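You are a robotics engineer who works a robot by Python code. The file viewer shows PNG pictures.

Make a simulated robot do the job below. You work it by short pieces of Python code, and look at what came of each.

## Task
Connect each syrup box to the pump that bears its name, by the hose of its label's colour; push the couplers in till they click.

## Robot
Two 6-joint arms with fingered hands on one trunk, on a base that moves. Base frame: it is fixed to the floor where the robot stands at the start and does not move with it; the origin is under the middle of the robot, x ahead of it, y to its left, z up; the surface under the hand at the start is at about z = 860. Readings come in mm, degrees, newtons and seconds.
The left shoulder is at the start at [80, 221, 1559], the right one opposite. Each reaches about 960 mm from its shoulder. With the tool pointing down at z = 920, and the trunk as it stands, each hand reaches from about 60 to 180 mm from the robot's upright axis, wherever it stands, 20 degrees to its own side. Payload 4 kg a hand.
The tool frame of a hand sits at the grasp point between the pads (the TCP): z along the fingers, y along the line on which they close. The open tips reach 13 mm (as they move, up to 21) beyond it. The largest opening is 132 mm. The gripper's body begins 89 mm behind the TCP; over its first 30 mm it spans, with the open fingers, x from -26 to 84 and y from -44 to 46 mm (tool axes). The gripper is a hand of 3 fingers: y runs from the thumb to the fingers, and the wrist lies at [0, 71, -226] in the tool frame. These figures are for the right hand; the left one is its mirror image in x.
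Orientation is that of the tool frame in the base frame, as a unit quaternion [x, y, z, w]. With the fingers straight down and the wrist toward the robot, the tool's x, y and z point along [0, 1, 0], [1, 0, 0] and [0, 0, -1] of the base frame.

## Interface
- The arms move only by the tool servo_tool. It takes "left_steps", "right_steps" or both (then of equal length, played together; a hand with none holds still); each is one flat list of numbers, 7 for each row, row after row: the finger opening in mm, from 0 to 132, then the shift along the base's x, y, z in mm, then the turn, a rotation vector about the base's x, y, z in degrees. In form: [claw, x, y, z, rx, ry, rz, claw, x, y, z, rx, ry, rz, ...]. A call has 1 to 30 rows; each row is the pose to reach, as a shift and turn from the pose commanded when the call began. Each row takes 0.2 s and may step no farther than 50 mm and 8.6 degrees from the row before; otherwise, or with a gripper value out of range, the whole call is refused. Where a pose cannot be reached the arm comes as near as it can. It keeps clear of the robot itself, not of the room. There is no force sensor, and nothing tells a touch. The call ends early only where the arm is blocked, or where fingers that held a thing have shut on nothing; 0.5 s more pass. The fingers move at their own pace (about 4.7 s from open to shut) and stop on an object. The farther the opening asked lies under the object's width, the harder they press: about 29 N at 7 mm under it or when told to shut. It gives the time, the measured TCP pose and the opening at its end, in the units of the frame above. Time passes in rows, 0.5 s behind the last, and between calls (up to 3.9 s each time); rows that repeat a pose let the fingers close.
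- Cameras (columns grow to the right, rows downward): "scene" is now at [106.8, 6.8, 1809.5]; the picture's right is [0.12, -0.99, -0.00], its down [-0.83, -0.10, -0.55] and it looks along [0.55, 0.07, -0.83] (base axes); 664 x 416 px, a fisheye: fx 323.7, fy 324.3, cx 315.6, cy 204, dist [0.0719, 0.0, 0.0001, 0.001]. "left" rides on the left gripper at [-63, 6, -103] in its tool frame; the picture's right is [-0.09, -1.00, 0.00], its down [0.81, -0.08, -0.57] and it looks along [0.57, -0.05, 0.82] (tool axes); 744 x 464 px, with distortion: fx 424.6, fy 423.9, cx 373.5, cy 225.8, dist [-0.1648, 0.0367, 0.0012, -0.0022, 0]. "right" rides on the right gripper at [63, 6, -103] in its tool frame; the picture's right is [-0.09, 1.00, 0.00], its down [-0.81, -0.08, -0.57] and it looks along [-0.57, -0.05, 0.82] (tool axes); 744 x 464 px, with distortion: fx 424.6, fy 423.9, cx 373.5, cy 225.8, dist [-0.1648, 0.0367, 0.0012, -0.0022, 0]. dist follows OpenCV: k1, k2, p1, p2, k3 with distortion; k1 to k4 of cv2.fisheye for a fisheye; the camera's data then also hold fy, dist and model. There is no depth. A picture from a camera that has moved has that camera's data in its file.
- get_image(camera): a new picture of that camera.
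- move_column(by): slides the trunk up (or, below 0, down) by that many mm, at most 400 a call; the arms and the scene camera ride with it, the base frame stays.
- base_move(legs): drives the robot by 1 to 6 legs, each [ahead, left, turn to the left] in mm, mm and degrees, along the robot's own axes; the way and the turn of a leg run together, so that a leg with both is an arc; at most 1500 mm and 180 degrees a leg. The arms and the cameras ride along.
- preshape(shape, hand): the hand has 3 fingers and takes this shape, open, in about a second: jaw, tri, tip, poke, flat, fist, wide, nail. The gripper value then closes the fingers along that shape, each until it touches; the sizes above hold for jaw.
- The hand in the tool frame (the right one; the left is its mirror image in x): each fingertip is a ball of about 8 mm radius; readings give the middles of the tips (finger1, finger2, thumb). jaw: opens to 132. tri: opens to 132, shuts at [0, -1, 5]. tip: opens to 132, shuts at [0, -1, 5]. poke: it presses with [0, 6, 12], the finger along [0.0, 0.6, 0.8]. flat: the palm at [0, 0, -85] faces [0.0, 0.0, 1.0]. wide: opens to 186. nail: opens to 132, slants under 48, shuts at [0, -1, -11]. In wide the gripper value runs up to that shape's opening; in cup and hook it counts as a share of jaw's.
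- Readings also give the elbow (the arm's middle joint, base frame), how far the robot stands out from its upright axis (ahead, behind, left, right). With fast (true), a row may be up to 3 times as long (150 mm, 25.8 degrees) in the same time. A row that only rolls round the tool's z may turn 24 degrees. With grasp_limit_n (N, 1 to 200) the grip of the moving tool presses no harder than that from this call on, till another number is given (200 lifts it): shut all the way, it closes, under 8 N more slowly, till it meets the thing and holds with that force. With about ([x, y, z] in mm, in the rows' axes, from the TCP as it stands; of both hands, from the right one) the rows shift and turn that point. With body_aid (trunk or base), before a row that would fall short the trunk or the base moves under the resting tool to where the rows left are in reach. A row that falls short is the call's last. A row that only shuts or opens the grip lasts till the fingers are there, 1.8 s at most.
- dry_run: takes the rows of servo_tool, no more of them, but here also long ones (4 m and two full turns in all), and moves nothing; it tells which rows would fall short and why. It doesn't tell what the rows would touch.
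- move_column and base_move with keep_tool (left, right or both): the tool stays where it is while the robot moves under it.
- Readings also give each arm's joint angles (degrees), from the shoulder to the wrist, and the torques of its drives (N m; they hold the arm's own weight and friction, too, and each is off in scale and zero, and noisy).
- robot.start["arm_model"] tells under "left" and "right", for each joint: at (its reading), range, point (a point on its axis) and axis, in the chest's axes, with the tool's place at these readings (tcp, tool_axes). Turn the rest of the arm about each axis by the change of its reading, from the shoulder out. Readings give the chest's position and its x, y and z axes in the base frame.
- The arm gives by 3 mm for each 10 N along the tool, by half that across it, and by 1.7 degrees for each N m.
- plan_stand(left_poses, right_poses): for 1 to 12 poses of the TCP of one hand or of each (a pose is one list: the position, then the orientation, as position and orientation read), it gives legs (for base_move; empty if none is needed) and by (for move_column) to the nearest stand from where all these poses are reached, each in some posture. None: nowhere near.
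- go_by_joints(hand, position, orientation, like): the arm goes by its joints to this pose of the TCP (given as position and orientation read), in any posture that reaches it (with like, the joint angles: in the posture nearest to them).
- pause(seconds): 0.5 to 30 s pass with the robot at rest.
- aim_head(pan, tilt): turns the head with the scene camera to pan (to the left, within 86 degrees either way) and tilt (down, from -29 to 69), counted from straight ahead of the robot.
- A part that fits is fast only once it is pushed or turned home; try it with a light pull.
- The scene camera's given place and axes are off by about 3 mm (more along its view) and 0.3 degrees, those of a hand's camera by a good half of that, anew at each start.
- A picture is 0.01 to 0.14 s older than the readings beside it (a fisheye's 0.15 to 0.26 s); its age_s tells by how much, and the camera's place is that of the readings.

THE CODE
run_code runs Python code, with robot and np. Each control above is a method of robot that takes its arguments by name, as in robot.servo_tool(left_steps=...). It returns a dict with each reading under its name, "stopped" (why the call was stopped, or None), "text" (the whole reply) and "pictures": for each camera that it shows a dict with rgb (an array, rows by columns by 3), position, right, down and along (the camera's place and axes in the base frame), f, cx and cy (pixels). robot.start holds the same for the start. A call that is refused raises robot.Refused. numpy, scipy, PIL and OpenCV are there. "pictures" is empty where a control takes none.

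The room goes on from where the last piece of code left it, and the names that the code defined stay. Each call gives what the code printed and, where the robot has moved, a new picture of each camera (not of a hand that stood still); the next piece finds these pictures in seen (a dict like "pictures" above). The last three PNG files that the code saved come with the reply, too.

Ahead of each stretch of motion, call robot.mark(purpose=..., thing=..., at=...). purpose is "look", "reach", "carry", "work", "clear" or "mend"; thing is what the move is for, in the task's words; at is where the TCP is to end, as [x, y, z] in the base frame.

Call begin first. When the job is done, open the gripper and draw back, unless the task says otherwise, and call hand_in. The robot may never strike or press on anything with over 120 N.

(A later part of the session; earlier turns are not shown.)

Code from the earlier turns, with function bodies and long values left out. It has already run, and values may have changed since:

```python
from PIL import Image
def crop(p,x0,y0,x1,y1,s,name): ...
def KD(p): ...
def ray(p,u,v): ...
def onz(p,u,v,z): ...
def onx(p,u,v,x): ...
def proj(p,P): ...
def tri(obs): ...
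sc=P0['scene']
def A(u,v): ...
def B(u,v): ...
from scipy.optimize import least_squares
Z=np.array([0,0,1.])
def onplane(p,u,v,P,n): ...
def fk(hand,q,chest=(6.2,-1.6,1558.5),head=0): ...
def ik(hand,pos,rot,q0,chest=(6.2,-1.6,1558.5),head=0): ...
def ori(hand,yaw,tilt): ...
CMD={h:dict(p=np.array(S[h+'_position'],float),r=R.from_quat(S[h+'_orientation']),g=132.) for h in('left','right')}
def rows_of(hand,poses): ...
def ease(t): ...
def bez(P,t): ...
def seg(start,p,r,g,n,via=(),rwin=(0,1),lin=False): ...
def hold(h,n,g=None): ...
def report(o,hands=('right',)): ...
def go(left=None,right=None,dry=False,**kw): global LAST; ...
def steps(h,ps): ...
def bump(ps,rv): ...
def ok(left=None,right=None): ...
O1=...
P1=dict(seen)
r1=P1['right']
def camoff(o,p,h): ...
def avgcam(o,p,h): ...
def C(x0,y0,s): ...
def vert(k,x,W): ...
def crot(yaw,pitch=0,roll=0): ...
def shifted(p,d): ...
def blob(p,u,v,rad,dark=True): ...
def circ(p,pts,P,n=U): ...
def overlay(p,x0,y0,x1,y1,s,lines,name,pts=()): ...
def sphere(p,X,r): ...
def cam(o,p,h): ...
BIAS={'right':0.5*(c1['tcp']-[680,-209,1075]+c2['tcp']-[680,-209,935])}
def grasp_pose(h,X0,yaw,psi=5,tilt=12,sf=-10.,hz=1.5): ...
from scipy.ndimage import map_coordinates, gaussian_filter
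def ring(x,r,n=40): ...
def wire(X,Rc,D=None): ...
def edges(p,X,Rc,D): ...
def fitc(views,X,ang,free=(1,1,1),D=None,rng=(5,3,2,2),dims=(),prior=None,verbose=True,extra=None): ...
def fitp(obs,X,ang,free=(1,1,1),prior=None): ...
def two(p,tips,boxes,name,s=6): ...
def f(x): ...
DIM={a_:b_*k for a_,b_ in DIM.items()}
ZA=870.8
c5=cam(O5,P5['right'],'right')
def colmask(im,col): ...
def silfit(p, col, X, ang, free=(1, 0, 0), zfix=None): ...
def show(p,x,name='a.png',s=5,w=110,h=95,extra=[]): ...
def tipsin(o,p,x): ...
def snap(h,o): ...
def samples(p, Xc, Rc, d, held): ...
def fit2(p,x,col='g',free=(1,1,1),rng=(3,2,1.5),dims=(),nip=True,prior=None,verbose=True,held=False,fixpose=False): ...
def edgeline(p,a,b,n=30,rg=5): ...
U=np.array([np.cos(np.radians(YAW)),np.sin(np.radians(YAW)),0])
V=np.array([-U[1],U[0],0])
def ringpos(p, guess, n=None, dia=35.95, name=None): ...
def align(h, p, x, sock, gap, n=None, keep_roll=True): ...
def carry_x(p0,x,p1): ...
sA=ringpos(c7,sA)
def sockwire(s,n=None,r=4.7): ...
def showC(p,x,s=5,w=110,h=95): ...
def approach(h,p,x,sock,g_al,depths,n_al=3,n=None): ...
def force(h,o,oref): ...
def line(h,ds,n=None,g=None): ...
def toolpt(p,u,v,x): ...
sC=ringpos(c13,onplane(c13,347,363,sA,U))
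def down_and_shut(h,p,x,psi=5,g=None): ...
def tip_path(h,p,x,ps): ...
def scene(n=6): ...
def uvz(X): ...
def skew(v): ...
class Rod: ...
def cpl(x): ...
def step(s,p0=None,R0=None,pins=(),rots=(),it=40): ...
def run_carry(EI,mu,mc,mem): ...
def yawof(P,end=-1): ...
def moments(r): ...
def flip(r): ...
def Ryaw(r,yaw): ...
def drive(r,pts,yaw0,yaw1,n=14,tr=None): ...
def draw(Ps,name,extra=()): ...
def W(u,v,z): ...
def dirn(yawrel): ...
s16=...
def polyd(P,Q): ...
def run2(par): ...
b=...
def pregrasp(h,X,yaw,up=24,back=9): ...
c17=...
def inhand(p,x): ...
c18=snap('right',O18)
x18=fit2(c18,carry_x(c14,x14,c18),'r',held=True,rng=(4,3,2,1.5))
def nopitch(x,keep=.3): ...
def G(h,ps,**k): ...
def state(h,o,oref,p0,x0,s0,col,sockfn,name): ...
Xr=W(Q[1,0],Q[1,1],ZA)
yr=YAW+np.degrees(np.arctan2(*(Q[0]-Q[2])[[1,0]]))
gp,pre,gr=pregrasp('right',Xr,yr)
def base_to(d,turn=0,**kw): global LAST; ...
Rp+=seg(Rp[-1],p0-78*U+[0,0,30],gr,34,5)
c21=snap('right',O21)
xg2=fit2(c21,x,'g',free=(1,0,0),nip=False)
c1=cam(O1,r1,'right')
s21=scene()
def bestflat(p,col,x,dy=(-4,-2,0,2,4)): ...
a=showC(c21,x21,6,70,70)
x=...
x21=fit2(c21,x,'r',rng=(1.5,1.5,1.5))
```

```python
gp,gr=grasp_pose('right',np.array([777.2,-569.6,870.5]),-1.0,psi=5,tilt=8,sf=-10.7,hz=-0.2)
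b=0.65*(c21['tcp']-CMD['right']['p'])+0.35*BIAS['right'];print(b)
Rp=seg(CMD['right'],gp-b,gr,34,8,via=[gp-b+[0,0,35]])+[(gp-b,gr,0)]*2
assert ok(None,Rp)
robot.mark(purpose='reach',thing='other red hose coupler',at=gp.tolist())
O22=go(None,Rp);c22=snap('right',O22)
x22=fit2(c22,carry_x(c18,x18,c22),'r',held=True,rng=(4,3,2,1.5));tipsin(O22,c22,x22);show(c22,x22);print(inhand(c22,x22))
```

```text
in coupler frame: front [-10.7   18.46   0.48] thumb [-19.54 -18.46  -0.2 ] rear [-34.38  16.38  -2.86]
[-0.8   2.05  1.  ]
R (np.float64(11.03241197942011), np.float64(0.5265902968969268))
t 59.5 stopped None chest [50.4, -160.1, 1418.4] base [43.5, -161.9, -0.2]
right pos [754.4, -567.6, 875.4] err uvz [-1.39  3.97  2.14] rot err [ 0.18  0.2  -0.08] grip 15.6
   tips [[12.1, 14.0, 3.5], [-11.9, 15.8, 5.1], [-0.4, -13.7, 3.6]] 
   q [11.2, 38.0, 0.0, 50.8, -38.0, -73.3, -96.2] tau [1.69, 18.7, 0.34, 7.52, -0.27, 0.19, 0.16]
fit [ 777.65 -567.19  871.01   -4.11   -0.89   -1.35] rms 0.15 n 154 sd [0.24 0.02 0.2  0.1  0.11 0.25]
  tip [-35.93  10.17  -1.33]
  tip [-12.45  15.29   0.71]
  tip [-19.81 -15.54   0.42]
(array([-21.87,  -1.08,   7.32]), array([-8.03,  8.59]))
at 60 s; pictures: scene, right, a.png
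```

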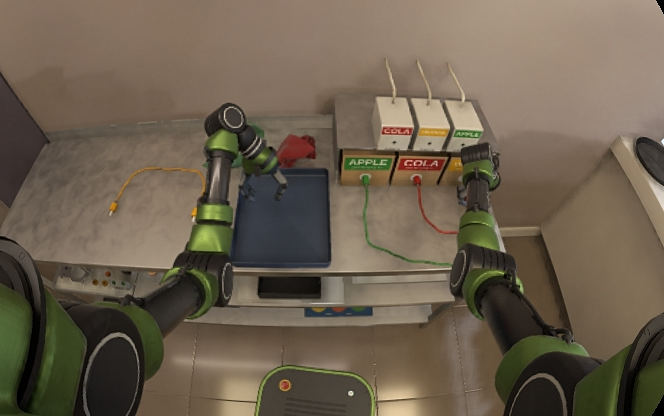

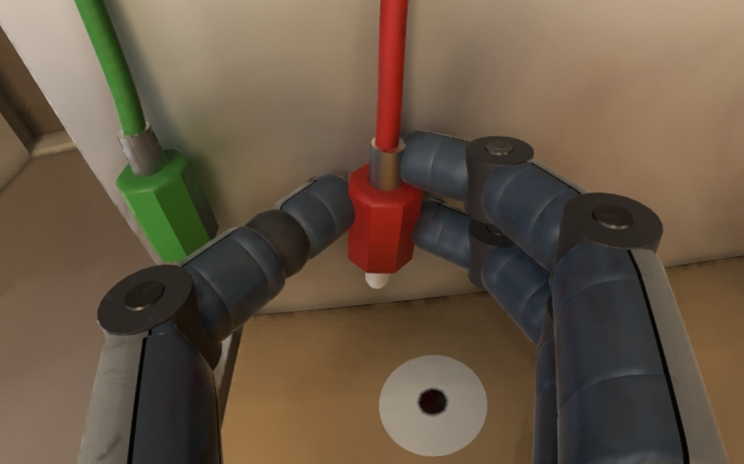

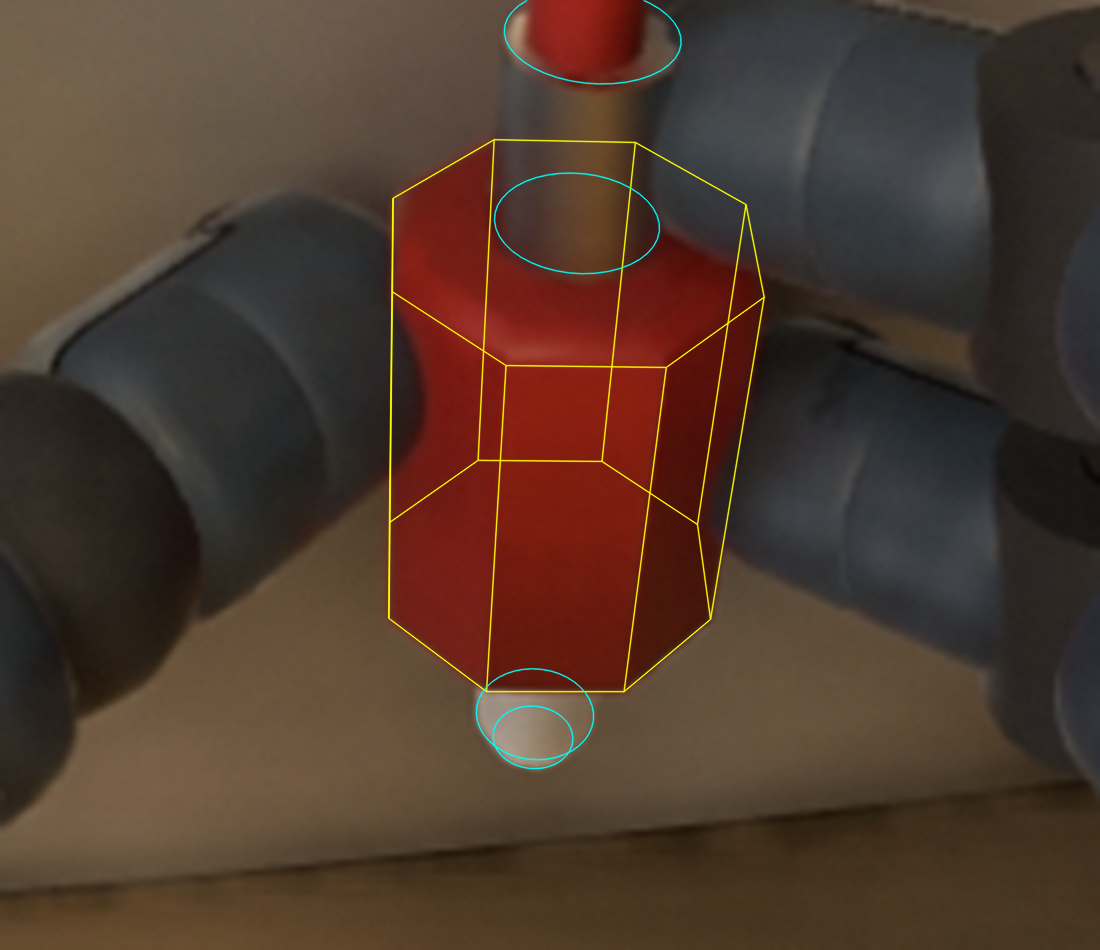

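```python
pC=W(739.7,-391.5,1056)
tp,tr_=align('right',c22,nopitch(x22),pC,13);tp=tp+(c22['tcp']-CMD['right']['p']-BIAS['right']-.7*V)
p0=CMD['right']['p']
Rp=seg(CMD['right'],tp,tr_,0,18,via=[p0-15*U+[0,0,140],tp-30*U-90*V+[0,0,3]],rwin=(.1,.9))
T=tip_path('right',c22,x22,Rp);assert ok(None,Rp) and (T@U).max()<730
robot.mark(purpose='carry',thing='red hose coupler to the COLA pump',at=(tp+BIAS['right']).tolist())
O23=go(None,Rp);c23=snap('right',O23)
x23=fit2(c23,carry_x(c22,x22,c23),'r',held=True);align('right',c23,x23,pC,0);tipsin(O23,c23,x23);show(c23,x23,extra=sockwire(pC));print(inhand(c23,x23))
```

```text
tip-socket uvz [ -25.99 -275.78 -185.25] turn [ 0.03 -0.27 11.61]
R (np.float64(27.898350125746248), np.float64(1.0631530437828765))
t 63.7 stopped None chest [50.9, -160.3, 1418.7] base [43.6, -161.9, -0.2]
right pos [733.8, -299.7, 1060.6] err uvz [0.3  2.85 2.53] rot err [ 0.05  0.06 -0.28] grip 15.7
   tips [[12.1, 14.0, 3.5], [-11.9, 15.8, 5.1], [-0.4, -13.7, 3.6]] 
   q [-14.5, 37.4, 0.0, 83.4, -41.8, -106.3, -105.5] tau [0.34, 18.49, 0.18, 7.25, -0.15, 0.1, 0.21]
fit [ 755.28 -294.37 1056.1     7.88   -0.63   -2.95] rms 0.21 n 144 sd [0.33 0.07 0.28 0.12 0.12 0.3 ]
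tip-socket uvz [-12.2    1.17  -0.08] turn [ 0.08 -0.62 -0.38]
  tip [-35.2   10.35  -1.74]
  tip [-11.67  15.24   0.37]
  tip [-19.35 -15.51   0.1 ]
(array([-21.33,  -0.83,   6.95]), array([-7.45,  8.77]))
at 64 s; pictures: scene, right, a.png
```

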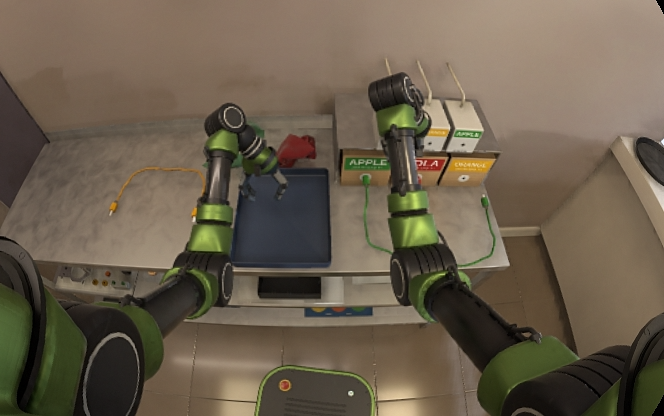

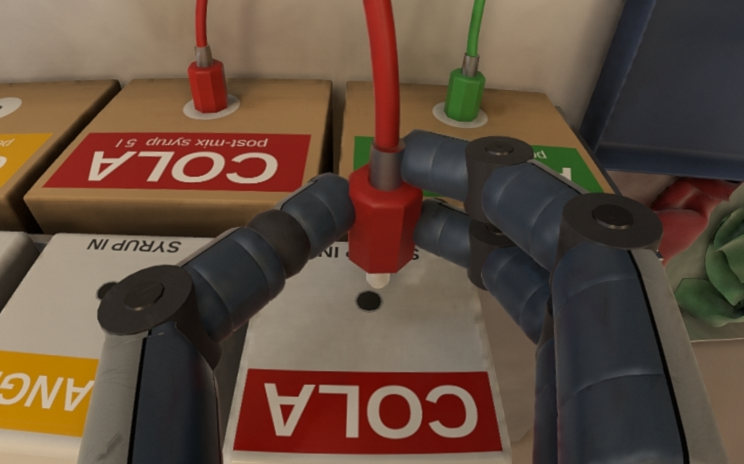

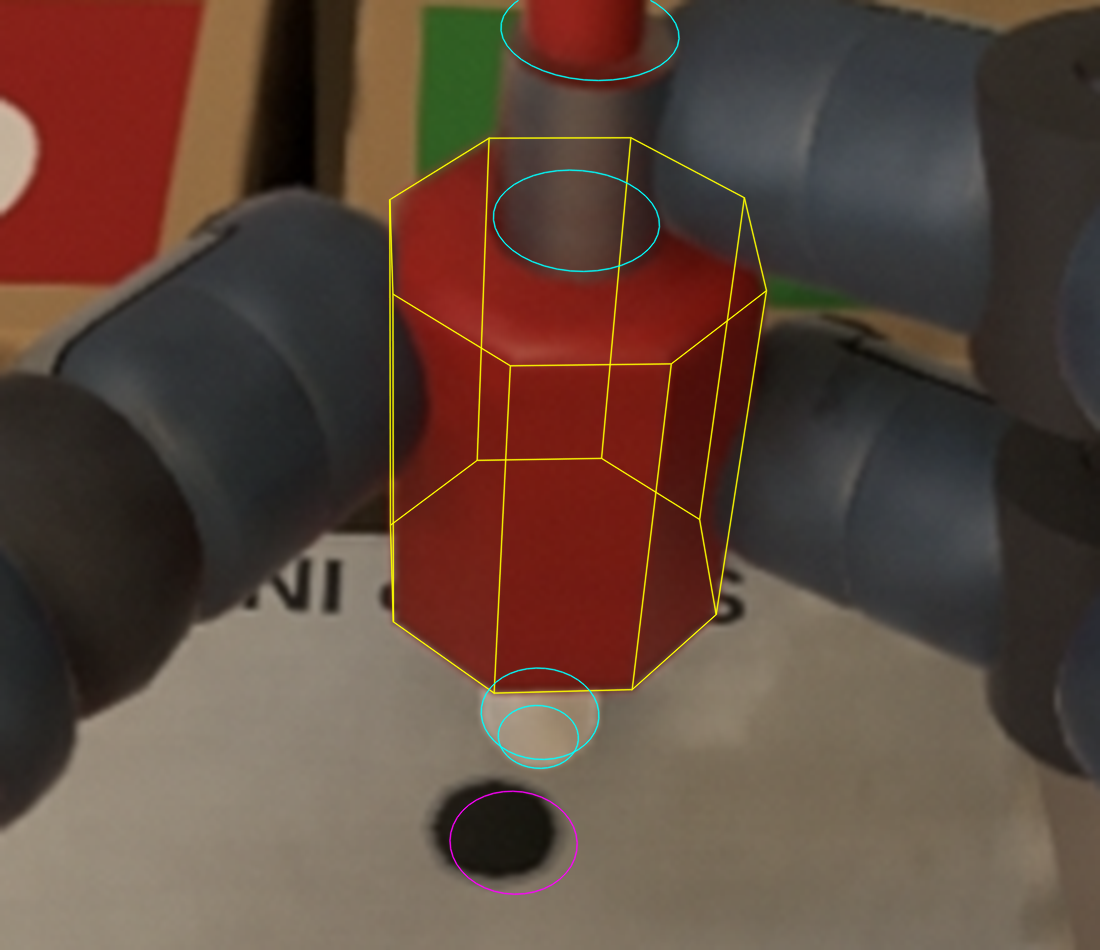

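```python
def corner(p,L1,L2):
    def pl(L):
        D=np.array([ray(p,*uv)[1] for uv in L]);return np.linalg.svd(D)[2][-1]
    d=np.cross(pl(L1),pl(L2));d*=np.sign(d@p['along']);return proj(p,p['position']+100*d/np.linalg.norm(d))[0]
def label_edges(p,cs,rg=4):
    cs=np.array(cs,float);return [edgeline(p,cs[i]*.9+cs[(i+1)%4]*.1,cs[i]*.1+cs[(i+1)%4]*.9,rg=rg) for i in range(4)]
E=label_edges(c23,[(247,368),(487,371),(502,453),(234,450)]);K23=[corner(c23,E[i-1],E[i]) for i in range(4)];print(np.array(K23))
e1=[edgeline(c1,(178,370.5),(262,368.5),rg=3),edgeline(c1,(268.5,373),(263,422),rg=3),edgeline(c1,(255,427),(195,427),rg=3)];K1=[corner(c1,e1[0],e1[1]),corner(c1,e1[1],e1[2])]
for i in(0,1): X,e=tri([(c1,*K1[i]),(c23,*K23[i+1])]);print('corner',uvz(X),e)
h23,k23=blob(c23,369,301,15);print(h23)
rC=ringpos(c23,sC);rA=ringpos(c23,sA)
k_=160/np.linalg.norm(onplane(c23,*proj(c23,rA)[0],sC,U)-onplane(c23,*proj(c23,rC)[0],sC,U));print('face u by box pitch',c23['position']@U+k_*(sC-c23['position'])@U)
for u_ in(738,739.7,741.5):
    P_=u_*U;Hh=onplane(c23,*h23,P_,U);print(u_,'hole',uvz(Hh),circ(c23,k23,Hh)[1],'label',[(uvz(onplane(c23,*k,P_,U))-uvz(Hh))[1:] for k in K23],'orange hole edge',uvz(onplane(c23,96,296,P_,U)))
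for p_,uv in((c22,(433,402)),(c5,(262,407))):
    s=ringpos(p_,onplane(p_,*uv,sC,U));print(circ(p_,blob(p_,*uv,20)[1],s))
crop(c23,340,270,400,325,12,'a.png');crop(c23,70,270,130,325,12,'b.png')
```

```text
[[247.64 368.16]
 [486.77 370.91]
 [502.31 450.35]
 [232.12 449.73]]
corner [ 741.99 -352.69 1083.42] [0.66, 0.66]
corner [ 742.05 -352.62 1110.27] [0.61, 0.61]
[368.61 300.54]
ring [ 796.99 -391.55  906.4 ] uv 739.06 -492.23 n 94 rms 0.12
ring [ 777.44 -233.81  905.8 ] uv 740.28 -333.29 n 94 rms 0.11
face u by box pitch 740.3924667903973
738 hole [ 738.   -392.91 1056.24] [8.94 9.18] label [array([-39.08,  28.34]), array([38.81, 28.52]), array([38.87, 54.66]), array([-39.13,  54.51])] orange hole edge [ 738.   -495.84 1058.56]
739.7 hole [ 739.7  -392.84 1054.97] [9.06 9.3 ] label [array([-39.6 ,  28.72]), array([39.33, 28.9 ]), array([39.4, 55.4]), array([-39.66,  55.25])] orange hole edge [ 739.7  -497.16 1057.33]
741.5 hole [ 741.5  -392.76 1053.63] [9.18 9.43] label [array([-40.16,  29.13]), array([39.89, 29.31]), array([39.96, 56.18]), array([-40.22,  56.03])] orange hole edge [ 741.5  -498.55 1056.01]
ring [ 816.08 -550.78  905.87] uv 737.21 -652.59 n 120 rms 0.14
(array([ 0.08, -0.21]), array([9.11, 9.26]), 87)
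ring [ 776.89 -233.19  905.85] uv 739.81 -332.6 n 117 rms 0.15
(array([-0.03, -0.17]), array([9.21, 9.45]), 91)
at 64 s; pictures: a.png, b.png
```

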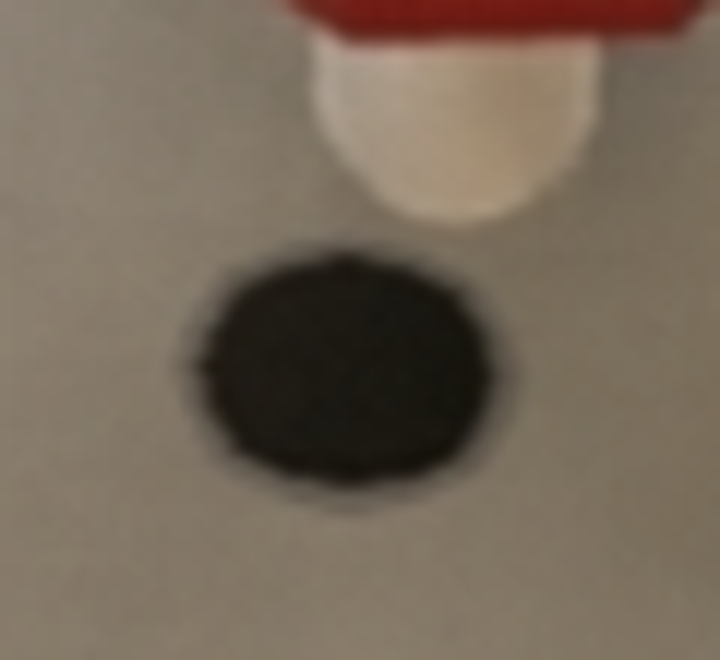

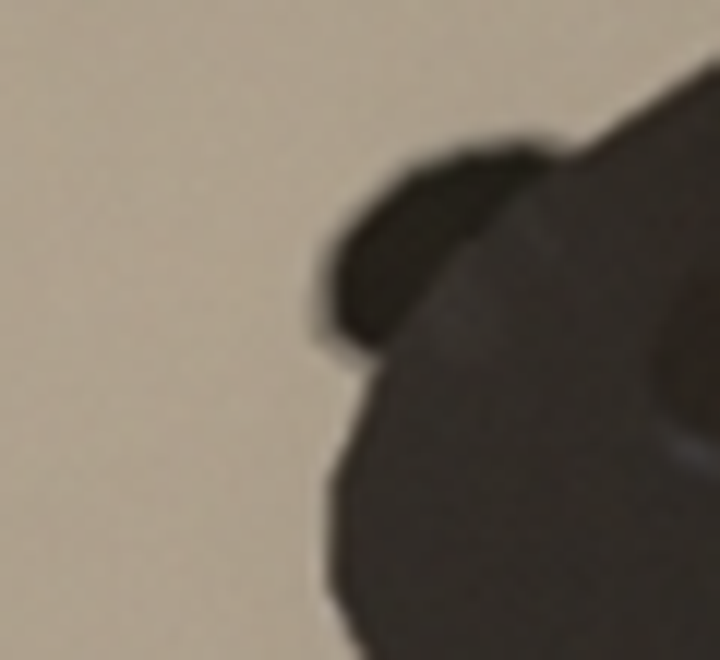

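```python
pC23=onplane(c23,*h23,740.1*U,U)
LAB=np.array([(uvz(onplane(c23,*k,740.1*U,U))-uvz(pC23))[1:] for k in K23]);print(LAB)
LAB=np.array([[-39.75,28.9],[39.5,28.9],[39.5,55.5],[-39.75,55.5]])
def labelpos(p,guess):
    im=gaussian_filter(p['rgb'].astype(float),(.6,.6,0));X=np.array(guess,float);t=np.linspace(.08,.92,24)[:,None]
    Pl=np.vstack([LAB[i]*(1-t)+LAB[(i+1)%4]*t for i in range(4)]);Nl=np.repeat(np.array([[0,-1],[1,0],[0,1],[-1,0.]]),24,0);to=lambda a:a[:,:1]*V+a[:,1:]*Z
    for rg in(7,4,2.5):
        uv=proj(p,X+to(Pl));tg=proj(p,X+to(Pl+.01*Nl[:,::-1]*[1,-1]))-uv;nn=tg[:,::-1]*[1,-1];nn/=np.linalg.norm(nn,axis=1)[:,None];nn*=np.sign(((proj(p,X+to(Pl+Nl))-uv)*nn).sum(1))[:,None]
        s=np.arange(-rg-.5,rg+.51,.1);G_=uv[:,None]+s[None,:,None]*nn[:,None];I=map_coordinates(im[:,:,2],[G_[...,1],G_[...,0]],order=1,mode='nearest');g=I[:,10:]-I[:,:-10];ss=s[5:-5];mx=g.max(1);j=g.argmax(1)
        w=np.clip(g-.6*mx[:,None],0,None)*(abs(ss[None]-ss[j][:,None])<1.5);q=uv+((w*ss).sum(1)/(w.sum(1)+1e-9))[:,None]*nn
        col=lambda q:np.stack([map_coordinates(im[:,:,c],[q[:,1],q[:,0]],order=1,mode='nearest') for c in range(3)],1)
        o_,i_=col(q+3*nn),col(q-3*nn)
        good=(mx>5)&(i_.max(1)>1.8*i_[:,2])&(o_.max(1)<1.5*o_[:,2])&(o_[:,0]>o_[:,2])&(q[:,1]<459)&(q[:,1]>3)&(q[:,0]>3)&(q[:,0]<740)
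        r=least_squares(lambda X:((proj(p,X+to(Pl[good]))-q[good])*nn[good]).sum(1),X,loss='soft_l1',f_scale=.2);X=r.x
    print('label',uvz(X),'n',good.reshape(4,-1).sum(1),'rms',round(r.fun.std(),2));return X+LOFF
LOFF=np.zeros(3);LOFF=pC23-labelpos(c23,pC23);print(uvz(LOFF))
xm=0.5*(x23+carry_x(c22,x22,c23));xm[1]=x23[1];xm[3]=x23[3]
Rp=approach('right',c23,xm,pC23,3.,[1,4.5,8],n_al=3)
robot.mark(purpose='work',thing='red hose coupler into the COLA pump',at=(Rp[-1][0]+9*U+BIAS['right']).tolist())
o=G('right',Rp);p,x,d,F=state('right',o,O23,c23,x23,pC23,'r',labelpos,'a.png');print('DEPTH',d,F)
```

```text
[[-39.73  28.81]
 [ 39.46  29.  ]
 [ 39.52  55.58]
 [-39.78  55.42]]
label [ 740.18 -392.81 1054.66] n [24 24 24 24] rms 0.16
[-0.08 -0.01  0.02]
tip-socket uvz [-12.28   2.45   1.12] turn [ 0.07 -0.54 -0.38]
t 65.2 stopped None chest [50.1, -160.5, 1418.8] base [43.5, -161.9, -0.2]
right pos [751.1, -299.5, 1060.0] err uvz [-2.76  2.98  3.43] rot err [0.03 0.14 0.22] grip 15.7
   tips [[12.1, 14.0, 3.5], [-11.9, 15.8, 5.1], [-0.4, -13.7, 3.6]] 
   q [-14.1, 39.9, 0.0, 78.5, -41.3, -103.9, -103.9] tau [0.83, 20.16, 0.27, 7.41, 0.02, 1.23, 0.76]
force by hand uvz [ 5.73  0.02 -1.02]
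fit [ 772.6  -293.84 1056.42    7.63   -0.16   -2.67] rms 0.2 n 112 sd [0.31 0.08 0.27 0.22 0.01 0.31]
label [ 740.1 -392.  1055.4] n [24 24 24 24] rms 0.18
tip-socket uvz [ 4.71 -0.12  0.95] turn [ 0.02 -0.16 -0.13]
DEPTH 4.709816812992052 5.734569149645149
at 65 s; pictures: scene, right, a.png
```

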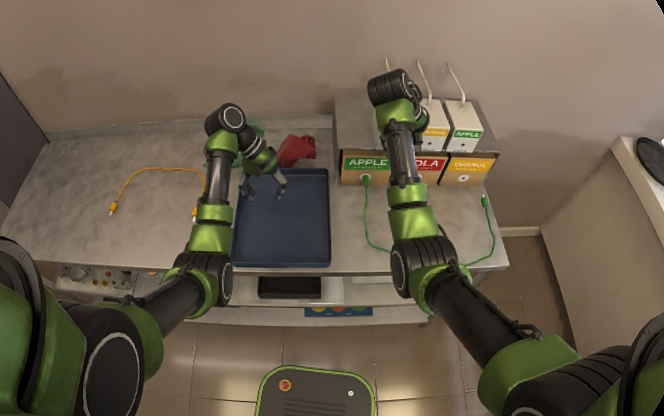

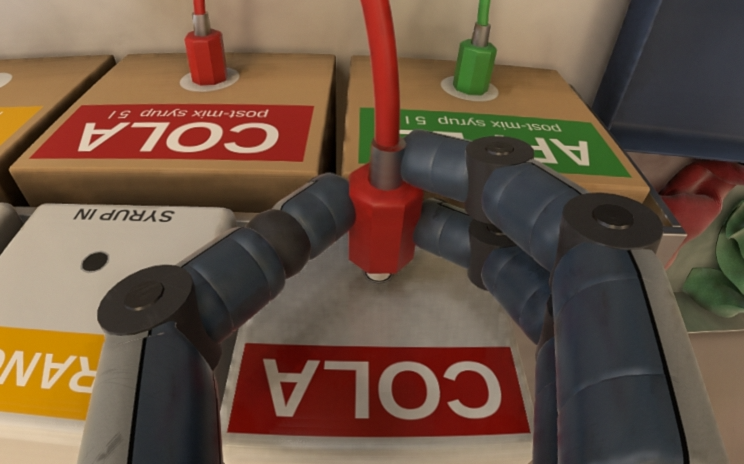

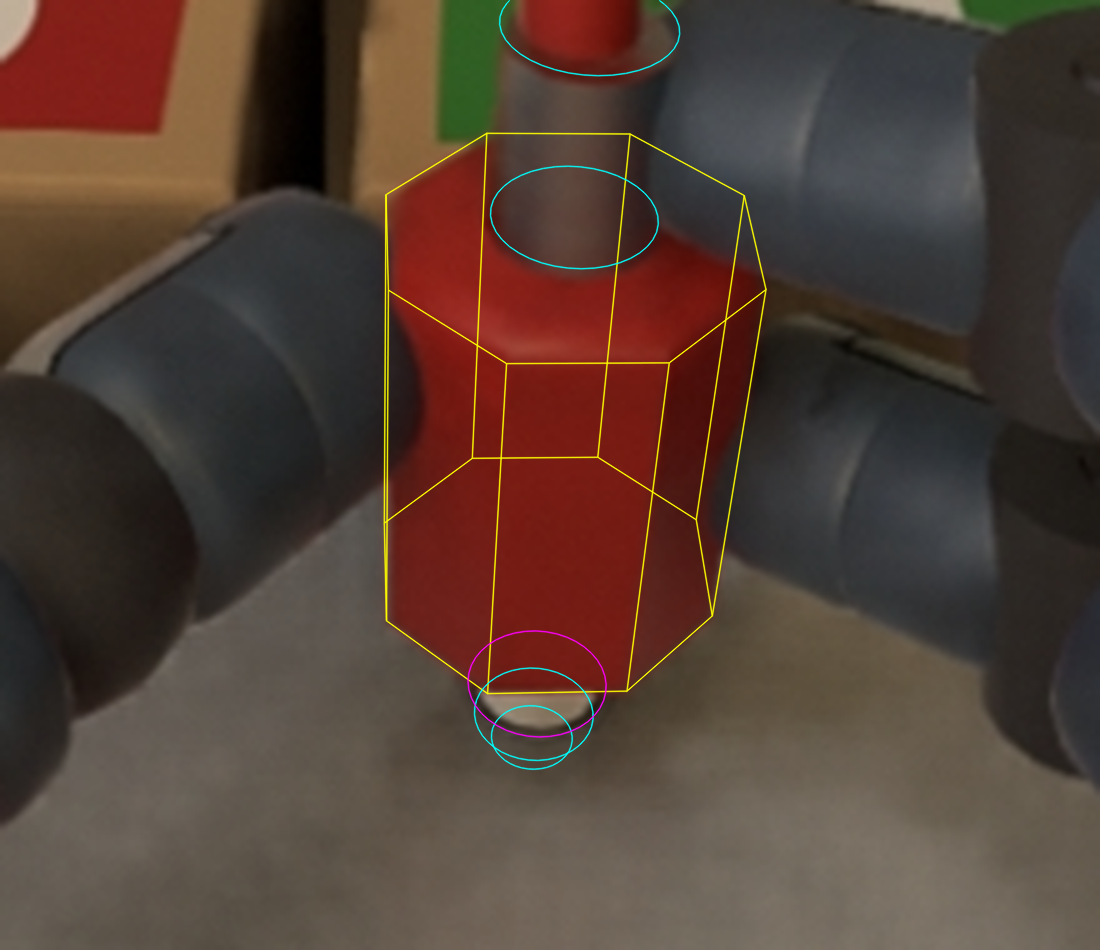

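```python
c24=p
o=G('right',line('right',[4,8,12,15,17.5,19,19]));p,x,d,F=state('right',o,O23,p,x,pC23,'r',labelpos,'b.png');print('DEPTH',d,F)
assert d>15.3 and F>17
o=G('right',line('right',[-4.5,-9,-13.2,-13.2]));p,x,d,F=state('right',o,O23,p,x,pC23,'r',labelpos,'c.png');print('DEPTH',d,F)
```

```text
t 66.8 stopped None chest [44.9, -161.0, 1418.0] base [43.3, -161.9, -0.2]
right pos [763.8, -297.4, 1058.5] err uvz [-8.89  3.41  1.93] rot err [-0.13  0.59 -0.03] grip 15.5
   tips [[12.1, 14.0, 3.5], [-11.6, 16.4, 4.8], [0.2, -12.9, 2.6]] 
   q [-13.9, 42.7, 0.0, 73.0, -41.0, -102.5, -102.4] tau [1.38, 26.23, -0.2, 9.79, 0.07, 5.97, 3.13]
force by hand uvz [28.83 -0.88 -3.06]
fit [ 783.64 -293.16 1056.07    7.02   -0.63   -2.99] rms 0.19 n 122 sd [0.25 0.05 0.22 0.16 0.01 0.28]
label [ 740.81 -392.86 1054.23] n [24 16 24 19] rms 0.57
tip-socket uvz [15.03 -0.21  1.64] turn [ 0.08 -0.62  0.48]
DEPTH 15.034054068272013 28.82557634955297
Traceback (most recent call last):
  File "code57", line 4, in <module>
    assert d>15.3 and F>17
           ^^^^^^^^^^^^^^^
AssertionError
at 67 s; pictures: scene, right, b.png
```

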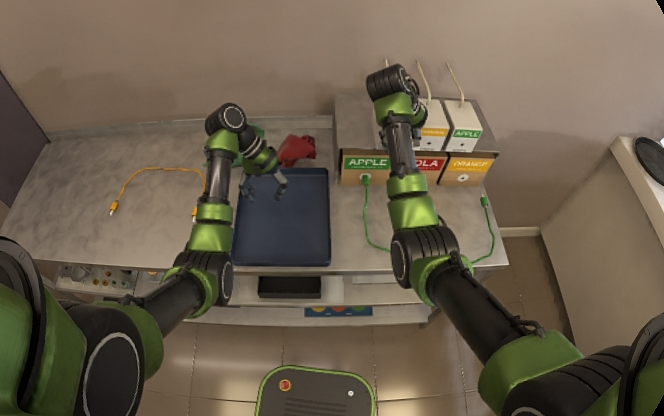

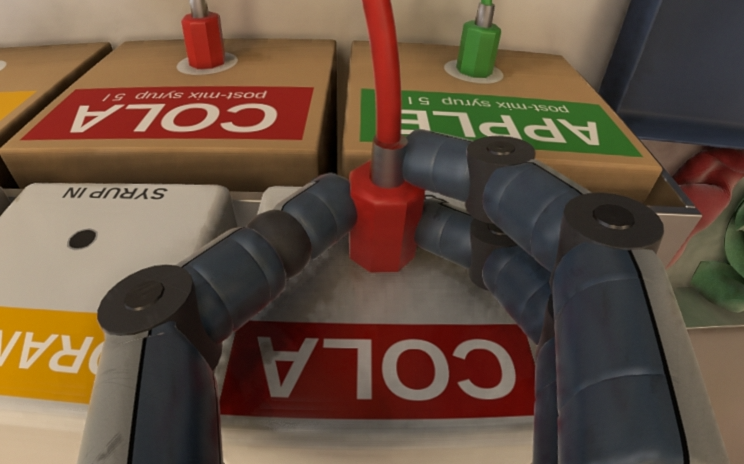

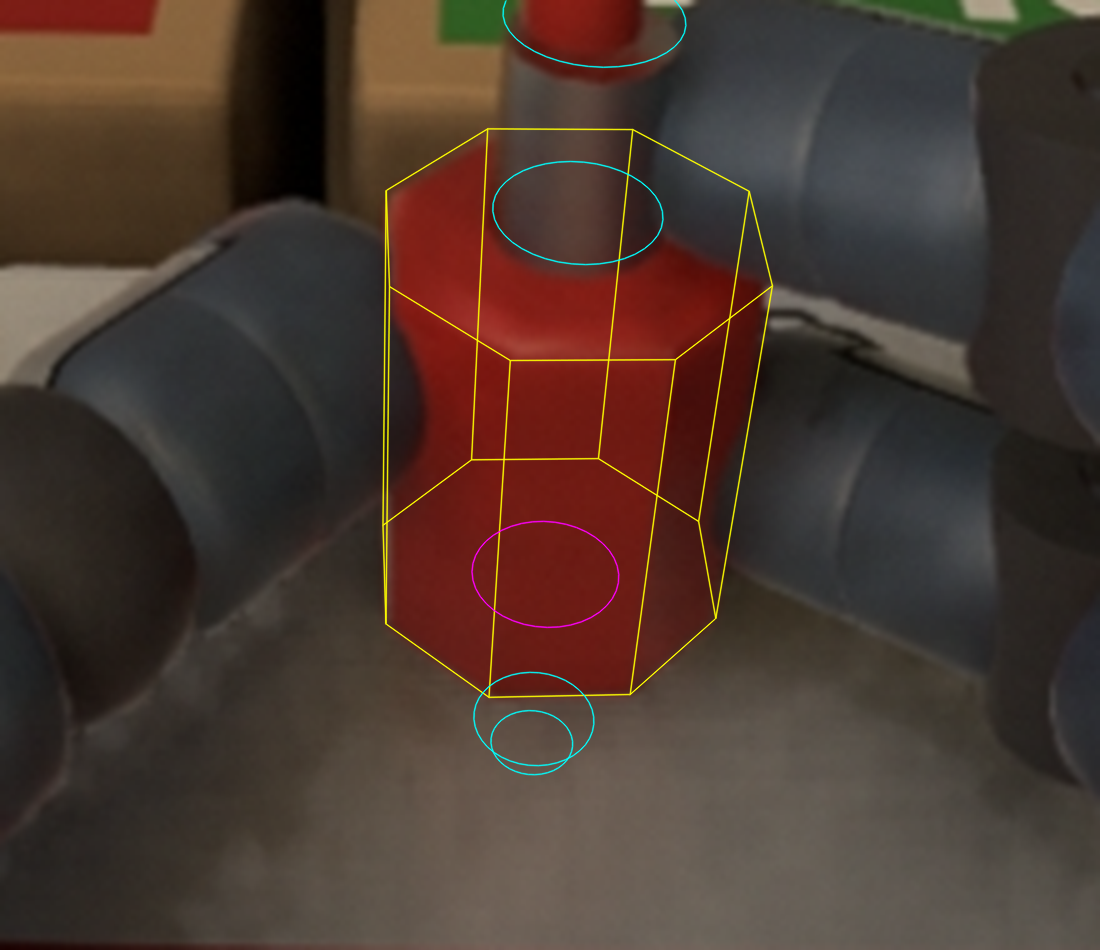

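```python
def depth(p,x,s):
    o_=p['position'];X=o_+(x[:3]-o_)*(s[2]-o_[2])/(x[2]-o_[2]);return (X-s)@U+DIM['nl']
def state(h,o,oref,p0,x0,s0,col,sockfn,name):
    p=snap(h,o);F=force(h,o,oref);x=fit2(p,carry_x(p0,x0,p),col,held=True,nip=False,free=(1,0,1));s=sockfn(p,s0);align(h,p,x,s,0);show(p,x,name,extra=sockwire(s),s=3)
    return p,x,depth(p,x,s),F@U
print(depth(p,x,labelpos(p,pC23)))
o=G('right',line('right',[-4.5,-9,-13.2,-13.2]));p,x,d,F=state('right',o,O23,p,x,pC23,'r',labelpos,'c.png');print('DEPTH',d,F)
pO=onplane(c24,*blob(c24,95,261,17)[0],739.6*U,U);print(uvz(pO))
```

```text
label [ 740.81 -392.86 1054.23] n [24 16 24 19] rms 0.57
16.92623375938383
t 67.7 stopped None chest [53.2, -161.7, 1418.6] base [44.0, -161.8, -0.2]
right pos [762.5, -296.3, 1058.2] err uvz [3.16 4.67 1.63] rot err [-0.13 -0.23 -0.03] grip 15.5
   tips [[12.1, 14.0, 3.5], [-11.6, 16.4, 4.8], [0.2, -12.9, 2.6]] 
   q [-14.0, 41.0, 0.0, 76.5, -41.3, -103.1, -102.8] tau [-0.18, 16.27, 0.34, 6.44, -0.01, -0.87, -0.34]
force by hand uvz [-4.57  0.58 -0.94]
fit [ 783.46 -291.8  1056.86    7.34    0.18   -3.44] rms 0.21 n 123 sd [0.31 0.06 0.26 0.22 0.01 0.33]
label [ 740.61 -391.49 1055.13] n [24 18 24 21] rms 0.4
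tip-socket uvz [15.24 -0.12  1.77] turn [-0.02  0.18  0.16]
DEPTH 17.09247308311695 -4.566556393126083
[ 739.6  -492.08 1055.37]
at 68 s; pictures: scene, left, c.png
```

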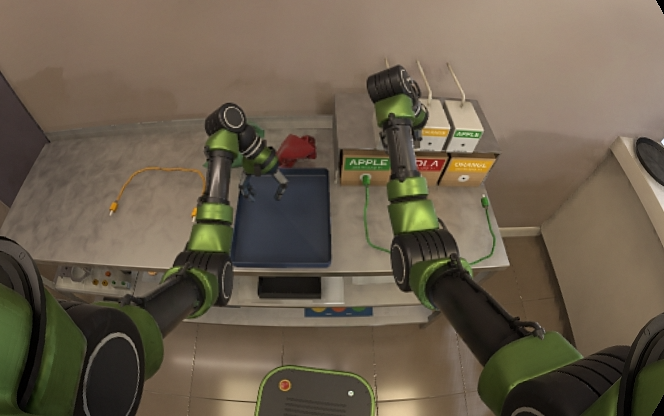

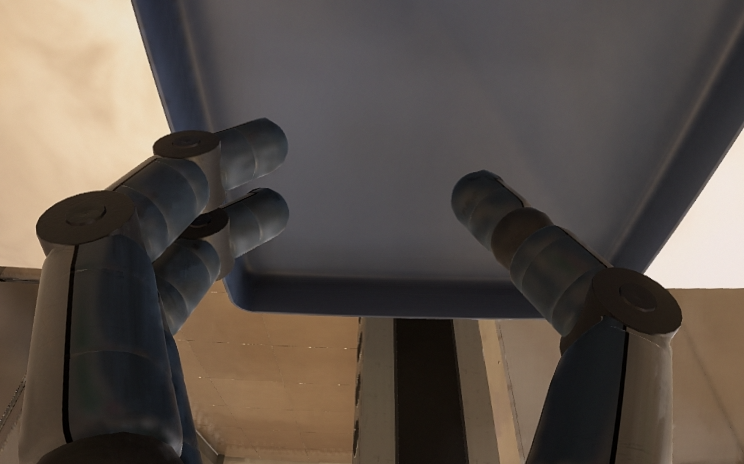

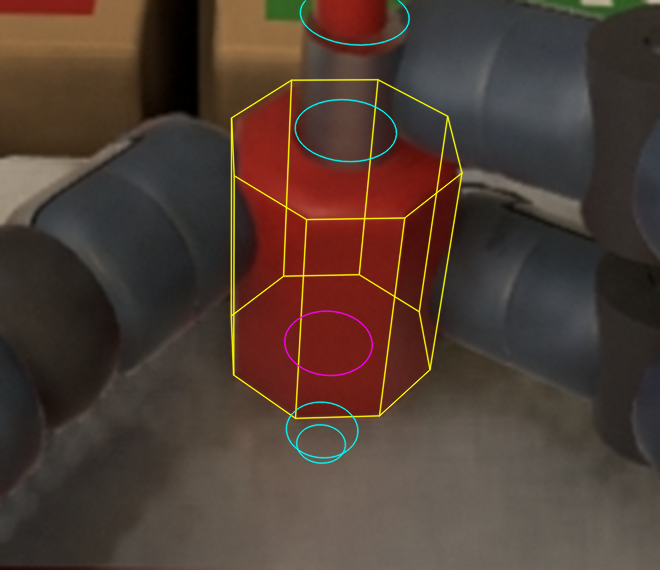

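```python
o=G('right',line('right',[-1.8]));p,x,d,F=state('right',o,O23,p,x,pC23,'r',labelpos,'t.jpg');print('DEPTH',d,F)
s25=scene();crop(s25,95,150,235,235,9,'a.png');crop(P1['scene'],160,170,290,250,9,'b.png');crop(sc,160,170,290,250,9,'c.png')
```

```text
t 68.5 stopped None chest [52.8, -160.7, 1417.8] base [43.7, -161.9, -0.2]
right pos [759.5, -297.9, 1058.9] err uvz [1.78 3.47 2.33] rot err [ 0.03 -0.44 -0.25] grip 15.8
   tips [[12.1, 14.0, 3.5], [-11.4, 17.2, 6.0], [0.2, -12.9, 2.6]] 
   q [-14.1, 40.6, 0.0, 77.3, -41.4, -103.3, -102.8] tau [0.48, 15.85, -0.11, 6.1, -0.14, -2.36, -1.03]
force by hand uvz [-12.05   0.55   1.11]
fit [ 781.42 -292.55 1056.72    7.31    0.41   -4.01] rms 0.23 n 119 sd [0.29 0.06 0.24 0.21 0.01 0.34]
label [ 739.49 -391.96 1055.38] n [24 21 24 23] rms 0.46
tip-socket uvz [14.23 -0.13  1.45] turn [-0.05  0.41  0.19]
DEPTH 15.677923867970085 -12.051559380371588
at 69 s; pictures: scene, a.png, b.png, c.png
```

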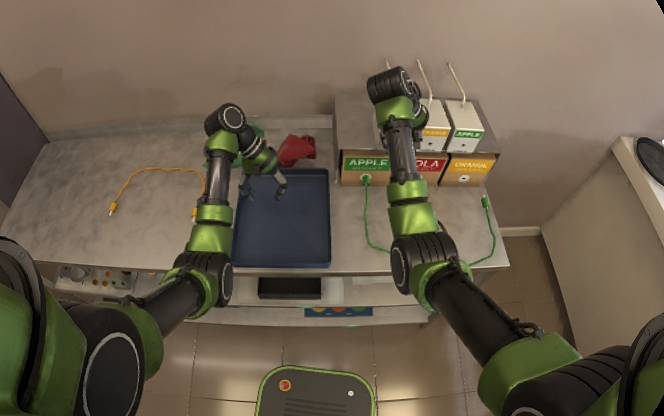

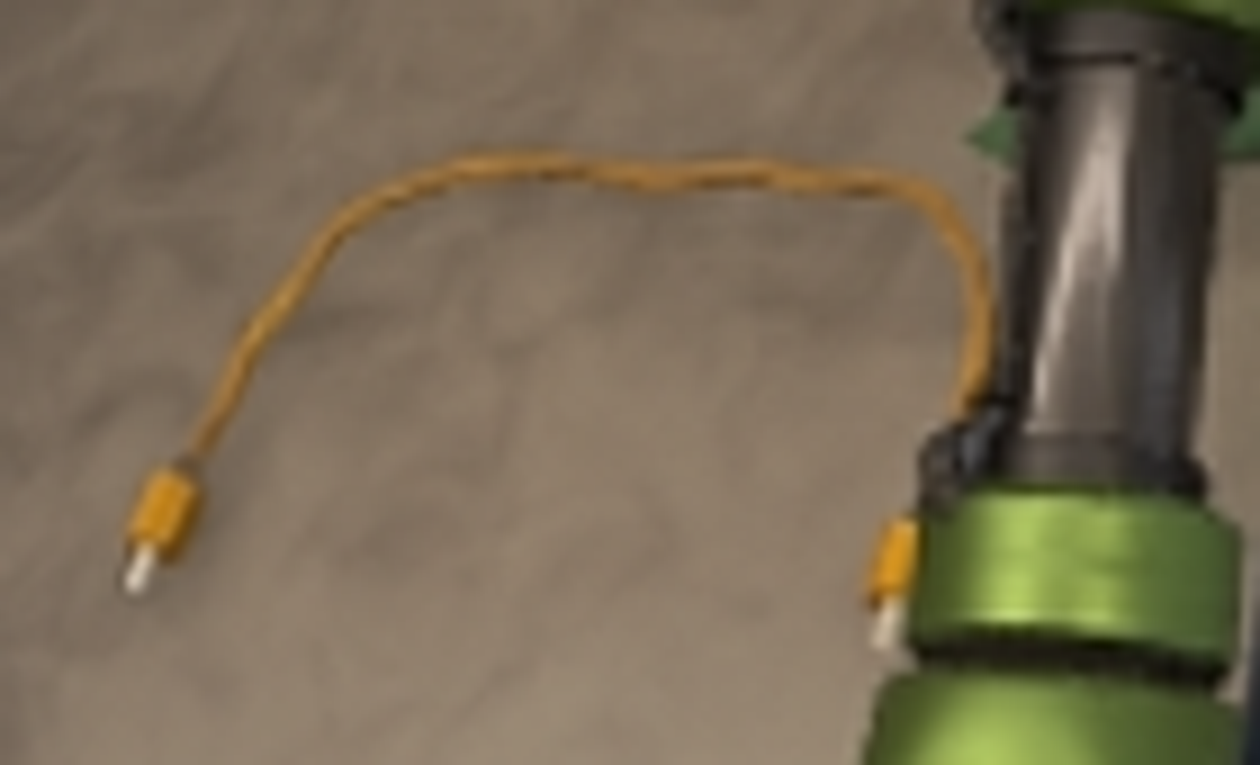

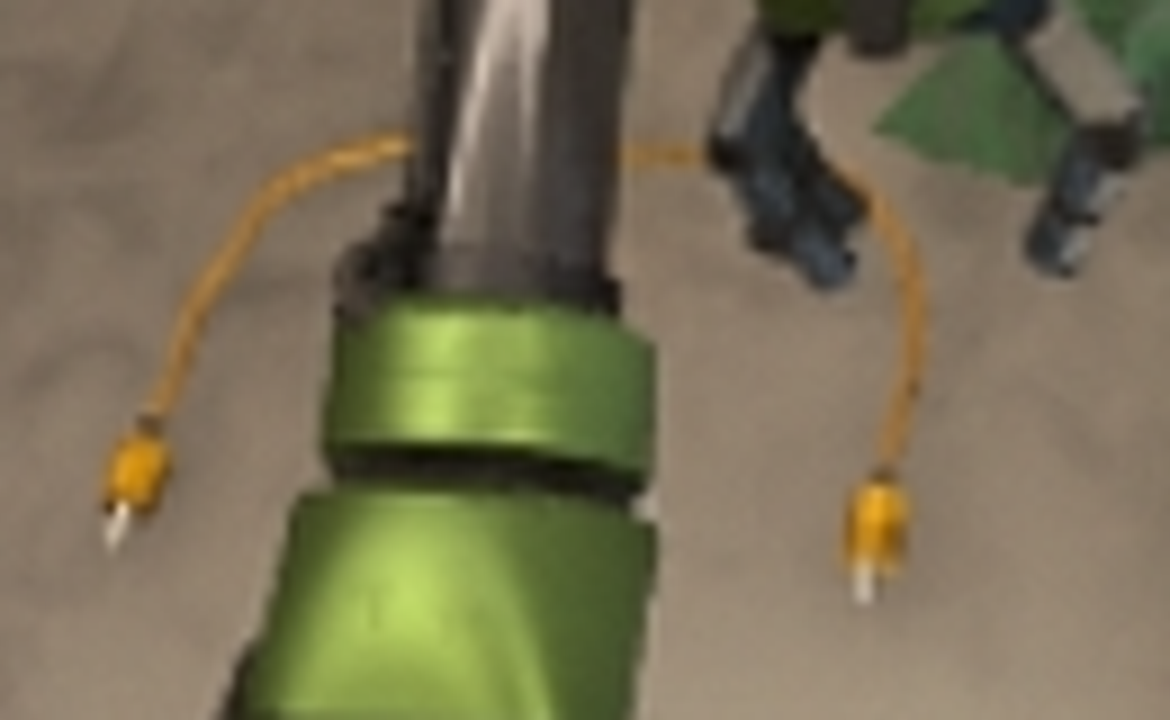

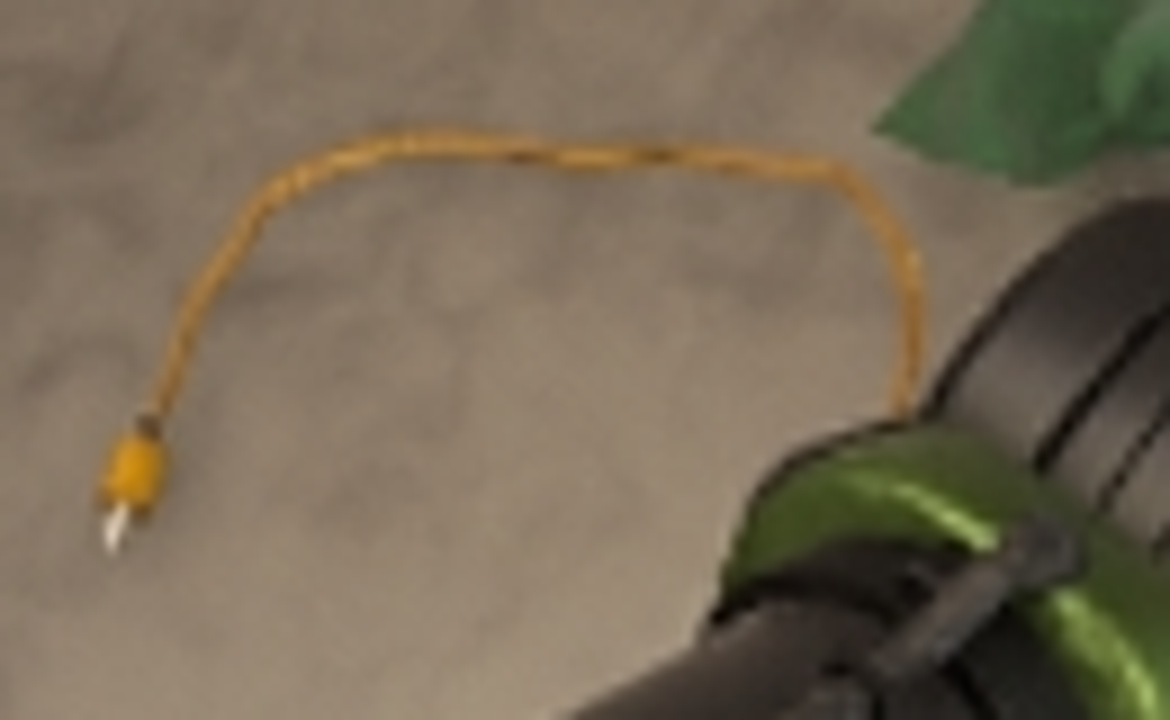

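```python
c25=snap('right',o)
for q in (p,c25):
    print(edgeline(q,(375,325),(385,325),n=5,rg=8)[:,1].mean(),edgeline(q,(375,419),(385,419),n=5,rg=8)[:,1].mean(),edgeline(q,(378,271),(390,271),n=5,rg=6)[:,1].mean(),blob(q,83,241,20)[0])
Image.fromarray(c25['rgb']).save('a.png')
print(proj(c25,x[:3]+[0,0,28.9]),seen.keys())
if 'right' in seen:
    q=seen['right'];print(q['position'],edgeline(q,(375,325),(385,325),n=5,rg=8)[:,1].mean(),edgeline(q,(375,419),(385,419),n=5,rg=8)[:,1].mean(),edgeline(q,(378,271),(390,271),n=5,rg=6)[:,1].mean(),blob(q,83,241,20)[0])
```

```text
329.5 423.5 274.1 [ 85.15 244.01]
329.5 423.5 274.1 [ 85.14 244.02]
[[382.32 327.79]] dict_keys(['scene', 'right', 'left'])
[ 683.6 -310.9 1150.5] 329.5 423.5 274.1 [ 85.14 244.01]
at 69 s; pictures: a.png
```

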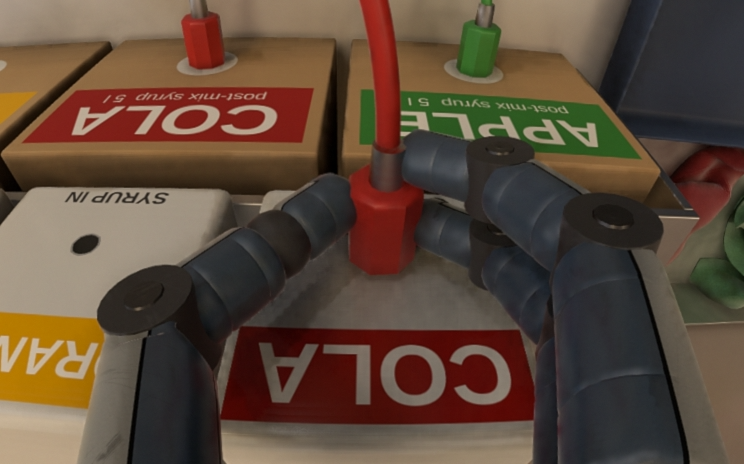

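```python
def gap_px(q): return edgeline(q,(375,325),(385,325),n=7,rg=9)[:,1].mean()-edgeline(q,(376,271),(388,271),n=7,rg=6)[:,1].mean()
o=G('right',line('right',[5,10,13,15,15]));p,x,d,F=state('right',o,O23,p,x,pC23,'r',labelpos,'t.jpg');print('DEPTH',d,F,gap_px(p))
o=G('right',line('right',[-4.5,-9,-13.2,-13.2]));p,x,d,F=state('right',o,O23,p,x,pC23,'r',labelpos,'t.jpg');print('DEPTH',d,F,gap_px(p))
```

```text
t 69.7 stopped None chest [45.1, -161.5, 1419.4] base [43.1, -161.9, -0.3]
right pos [763.6, -297.5, 1059.5] err uvz [-9.11  3.33  2.93] rot err [-0.1   0.48 -0.14] grip 15.6
   tips [[12.1, 14.0, 3.5], [-12.4, 17.4, 4.9], [0.2, -12.9, 2.6]] 
   q [-13.9, 42.6, 0.0, 73.1, -41.0, -102.5, -102.3] tau [1.39, 26.01, 0.48, 9.22, 0.07, 5.36, 2.87]
force by hand uvz [25.97 -0.8  -2.78]
fit [ 782.93 -292.73 1056.24    7.27   -0.51   -3.9 ] rms 0.18 n 121 sd [0.25 0.05 0.22 0.19 0.01 0.31]
label [ 739.83 -392.34 1054.67] n [24 16 24 19] rms 0.54
tip-socket uvz [15.37 -0.14  1.4 ] turn [ 0.07 -0.51  0.23]
DEPTH 16.985940509172917 25.968718802996683 51.57142857142861
t 70.6 stopped None chest [52.6, -160.6, 1417.9] base [44.0, -161.8, -0.2]
right pos [763.2, -296.2, 1058.1] err uvz [3.87 4.67 1.53] rot err [-0.12 -0.23 -0.14] grip 15.6
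   tips [[12.1, 14.0, 3.5], [-12.4, 17.4, 4.9], [0.2, -12.9, 2.6]] 
   q [-14.0, 41.1, 0.0, 76.3, -41.3, -103.1, -102.8] tau [0.15, 16.9, 0.26, 6.45, -0.05, -0.78, -0.26]
force by hand uvz [-4.11  0.37 -0.67]
fit [ 783.57 -292.41 1056.12    7.21    0.18   -3.81] rms 0.18 n 120 sd [0.27 0.05 0.23 0.19 0.01 0.31]
label [ 740.37 -392.1  1054.63] n [24 18 24 21] rms 0.43
tip-socket uvz [15.51 -0.15  1.53] turn [-0.02  0.18  0.29]
DEPTH 17.09143476031758 -4.108557521719988 52.00000000000006
at 71 s; pictures: scene
```

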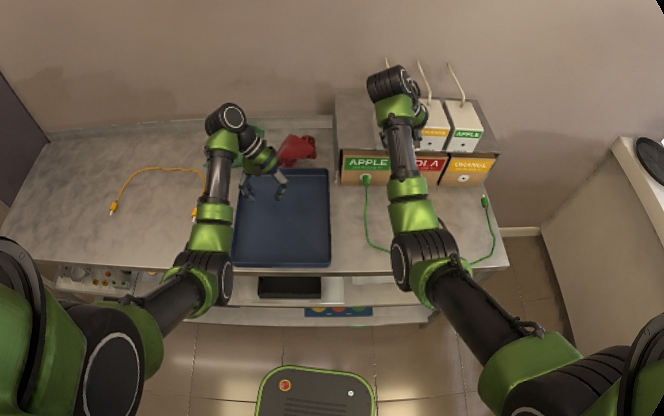

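```python
c26=snap('right',o);print(gap_px(c26))
def seated(p,s0,col,roll,name=None,fn=ringpos):
    s=fn(p,s0);x=fit2(p,np.r_[s,7.3,0,roll],col,nip=False,held=True,free=(1,1,1),rng=(2.5,2,1.5),prior=lambda x:(x[2]-s[2])*5);print('   seated depth',depth(p,x,s),'lat',(x[:3]-s)@V)
    if name: show(p,x,name,w=50,h=50,s=8)
    return x
seated(c26,sC,'r',-7,'a.png');seated(c26,sA,'g',-6,'b.png');seated(c23,sC,'r',-7);seated(c23,sA,'g',-6);seated(c17,sA,'g',-6)
```

```text
52.00000000000006
ring [ 797.67 -390.87  905.59] uv 739.82 -491.64 n 94 rms 0.15
fit [ 797.57 -390.72  905.58    5.93    1.28   -8.33] rms 0.18 n 98 sd [0.27 0.11 0.06 0.66 1.55 0.41]
   seated depth 17.01867613506346 lat 0.15881075875920833
ring [ 777.97 -232.65  905.24] uv 740.95 -332.21 n 94 rms 0.13
fit [ 778.08 -232.36  905.24    6.56    1.16   -6.15] rms 0.12 n 118 sd [0.18 0.08 0.06 0.41 1.12 0.44]
   seated depth 17.245606549170045 lat 0.2715231412797647
ring [ 796.99 -391.55  906.4 ] uv 739.06 -492.23 n 94 rms 0.12
fit [ 797.34 -391.4   906.39    7.21    3.68   -8.37] rms 0.19 n 93 sd [0.3  0.11 0.06 0.67 1.6  0.44]
   seated depth 17.460244374735066 lat 0.10442053612410185
ring [ 777.44 -233.81  905.8 ] uv 740.28 -333.29 n 94 rms 0.11
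fit [ 777.3  -233.48  905.8     7.15   -0.12   -6.27] rms 0.1 n 104 sd [0.18 0.09 0.06 0.4  1.02 0.51]
   seated depth 16.99536661931039 lat 0.3450312451460165
ring [ 776.04 -233.56  905.8 ] uv 738.92 -332.86 n 51 rms 0.08
fit [ 775.98 -233.4   905.79    6.68    0.56   -6.27] rms 0.12 n 85 sd [0.31 0.24 0.06 0.51 0.39 0.46]
   seated depth 17.04300191708607 lat 0.16612803178811344
at 71 s; pictures: a.png, b.png
```

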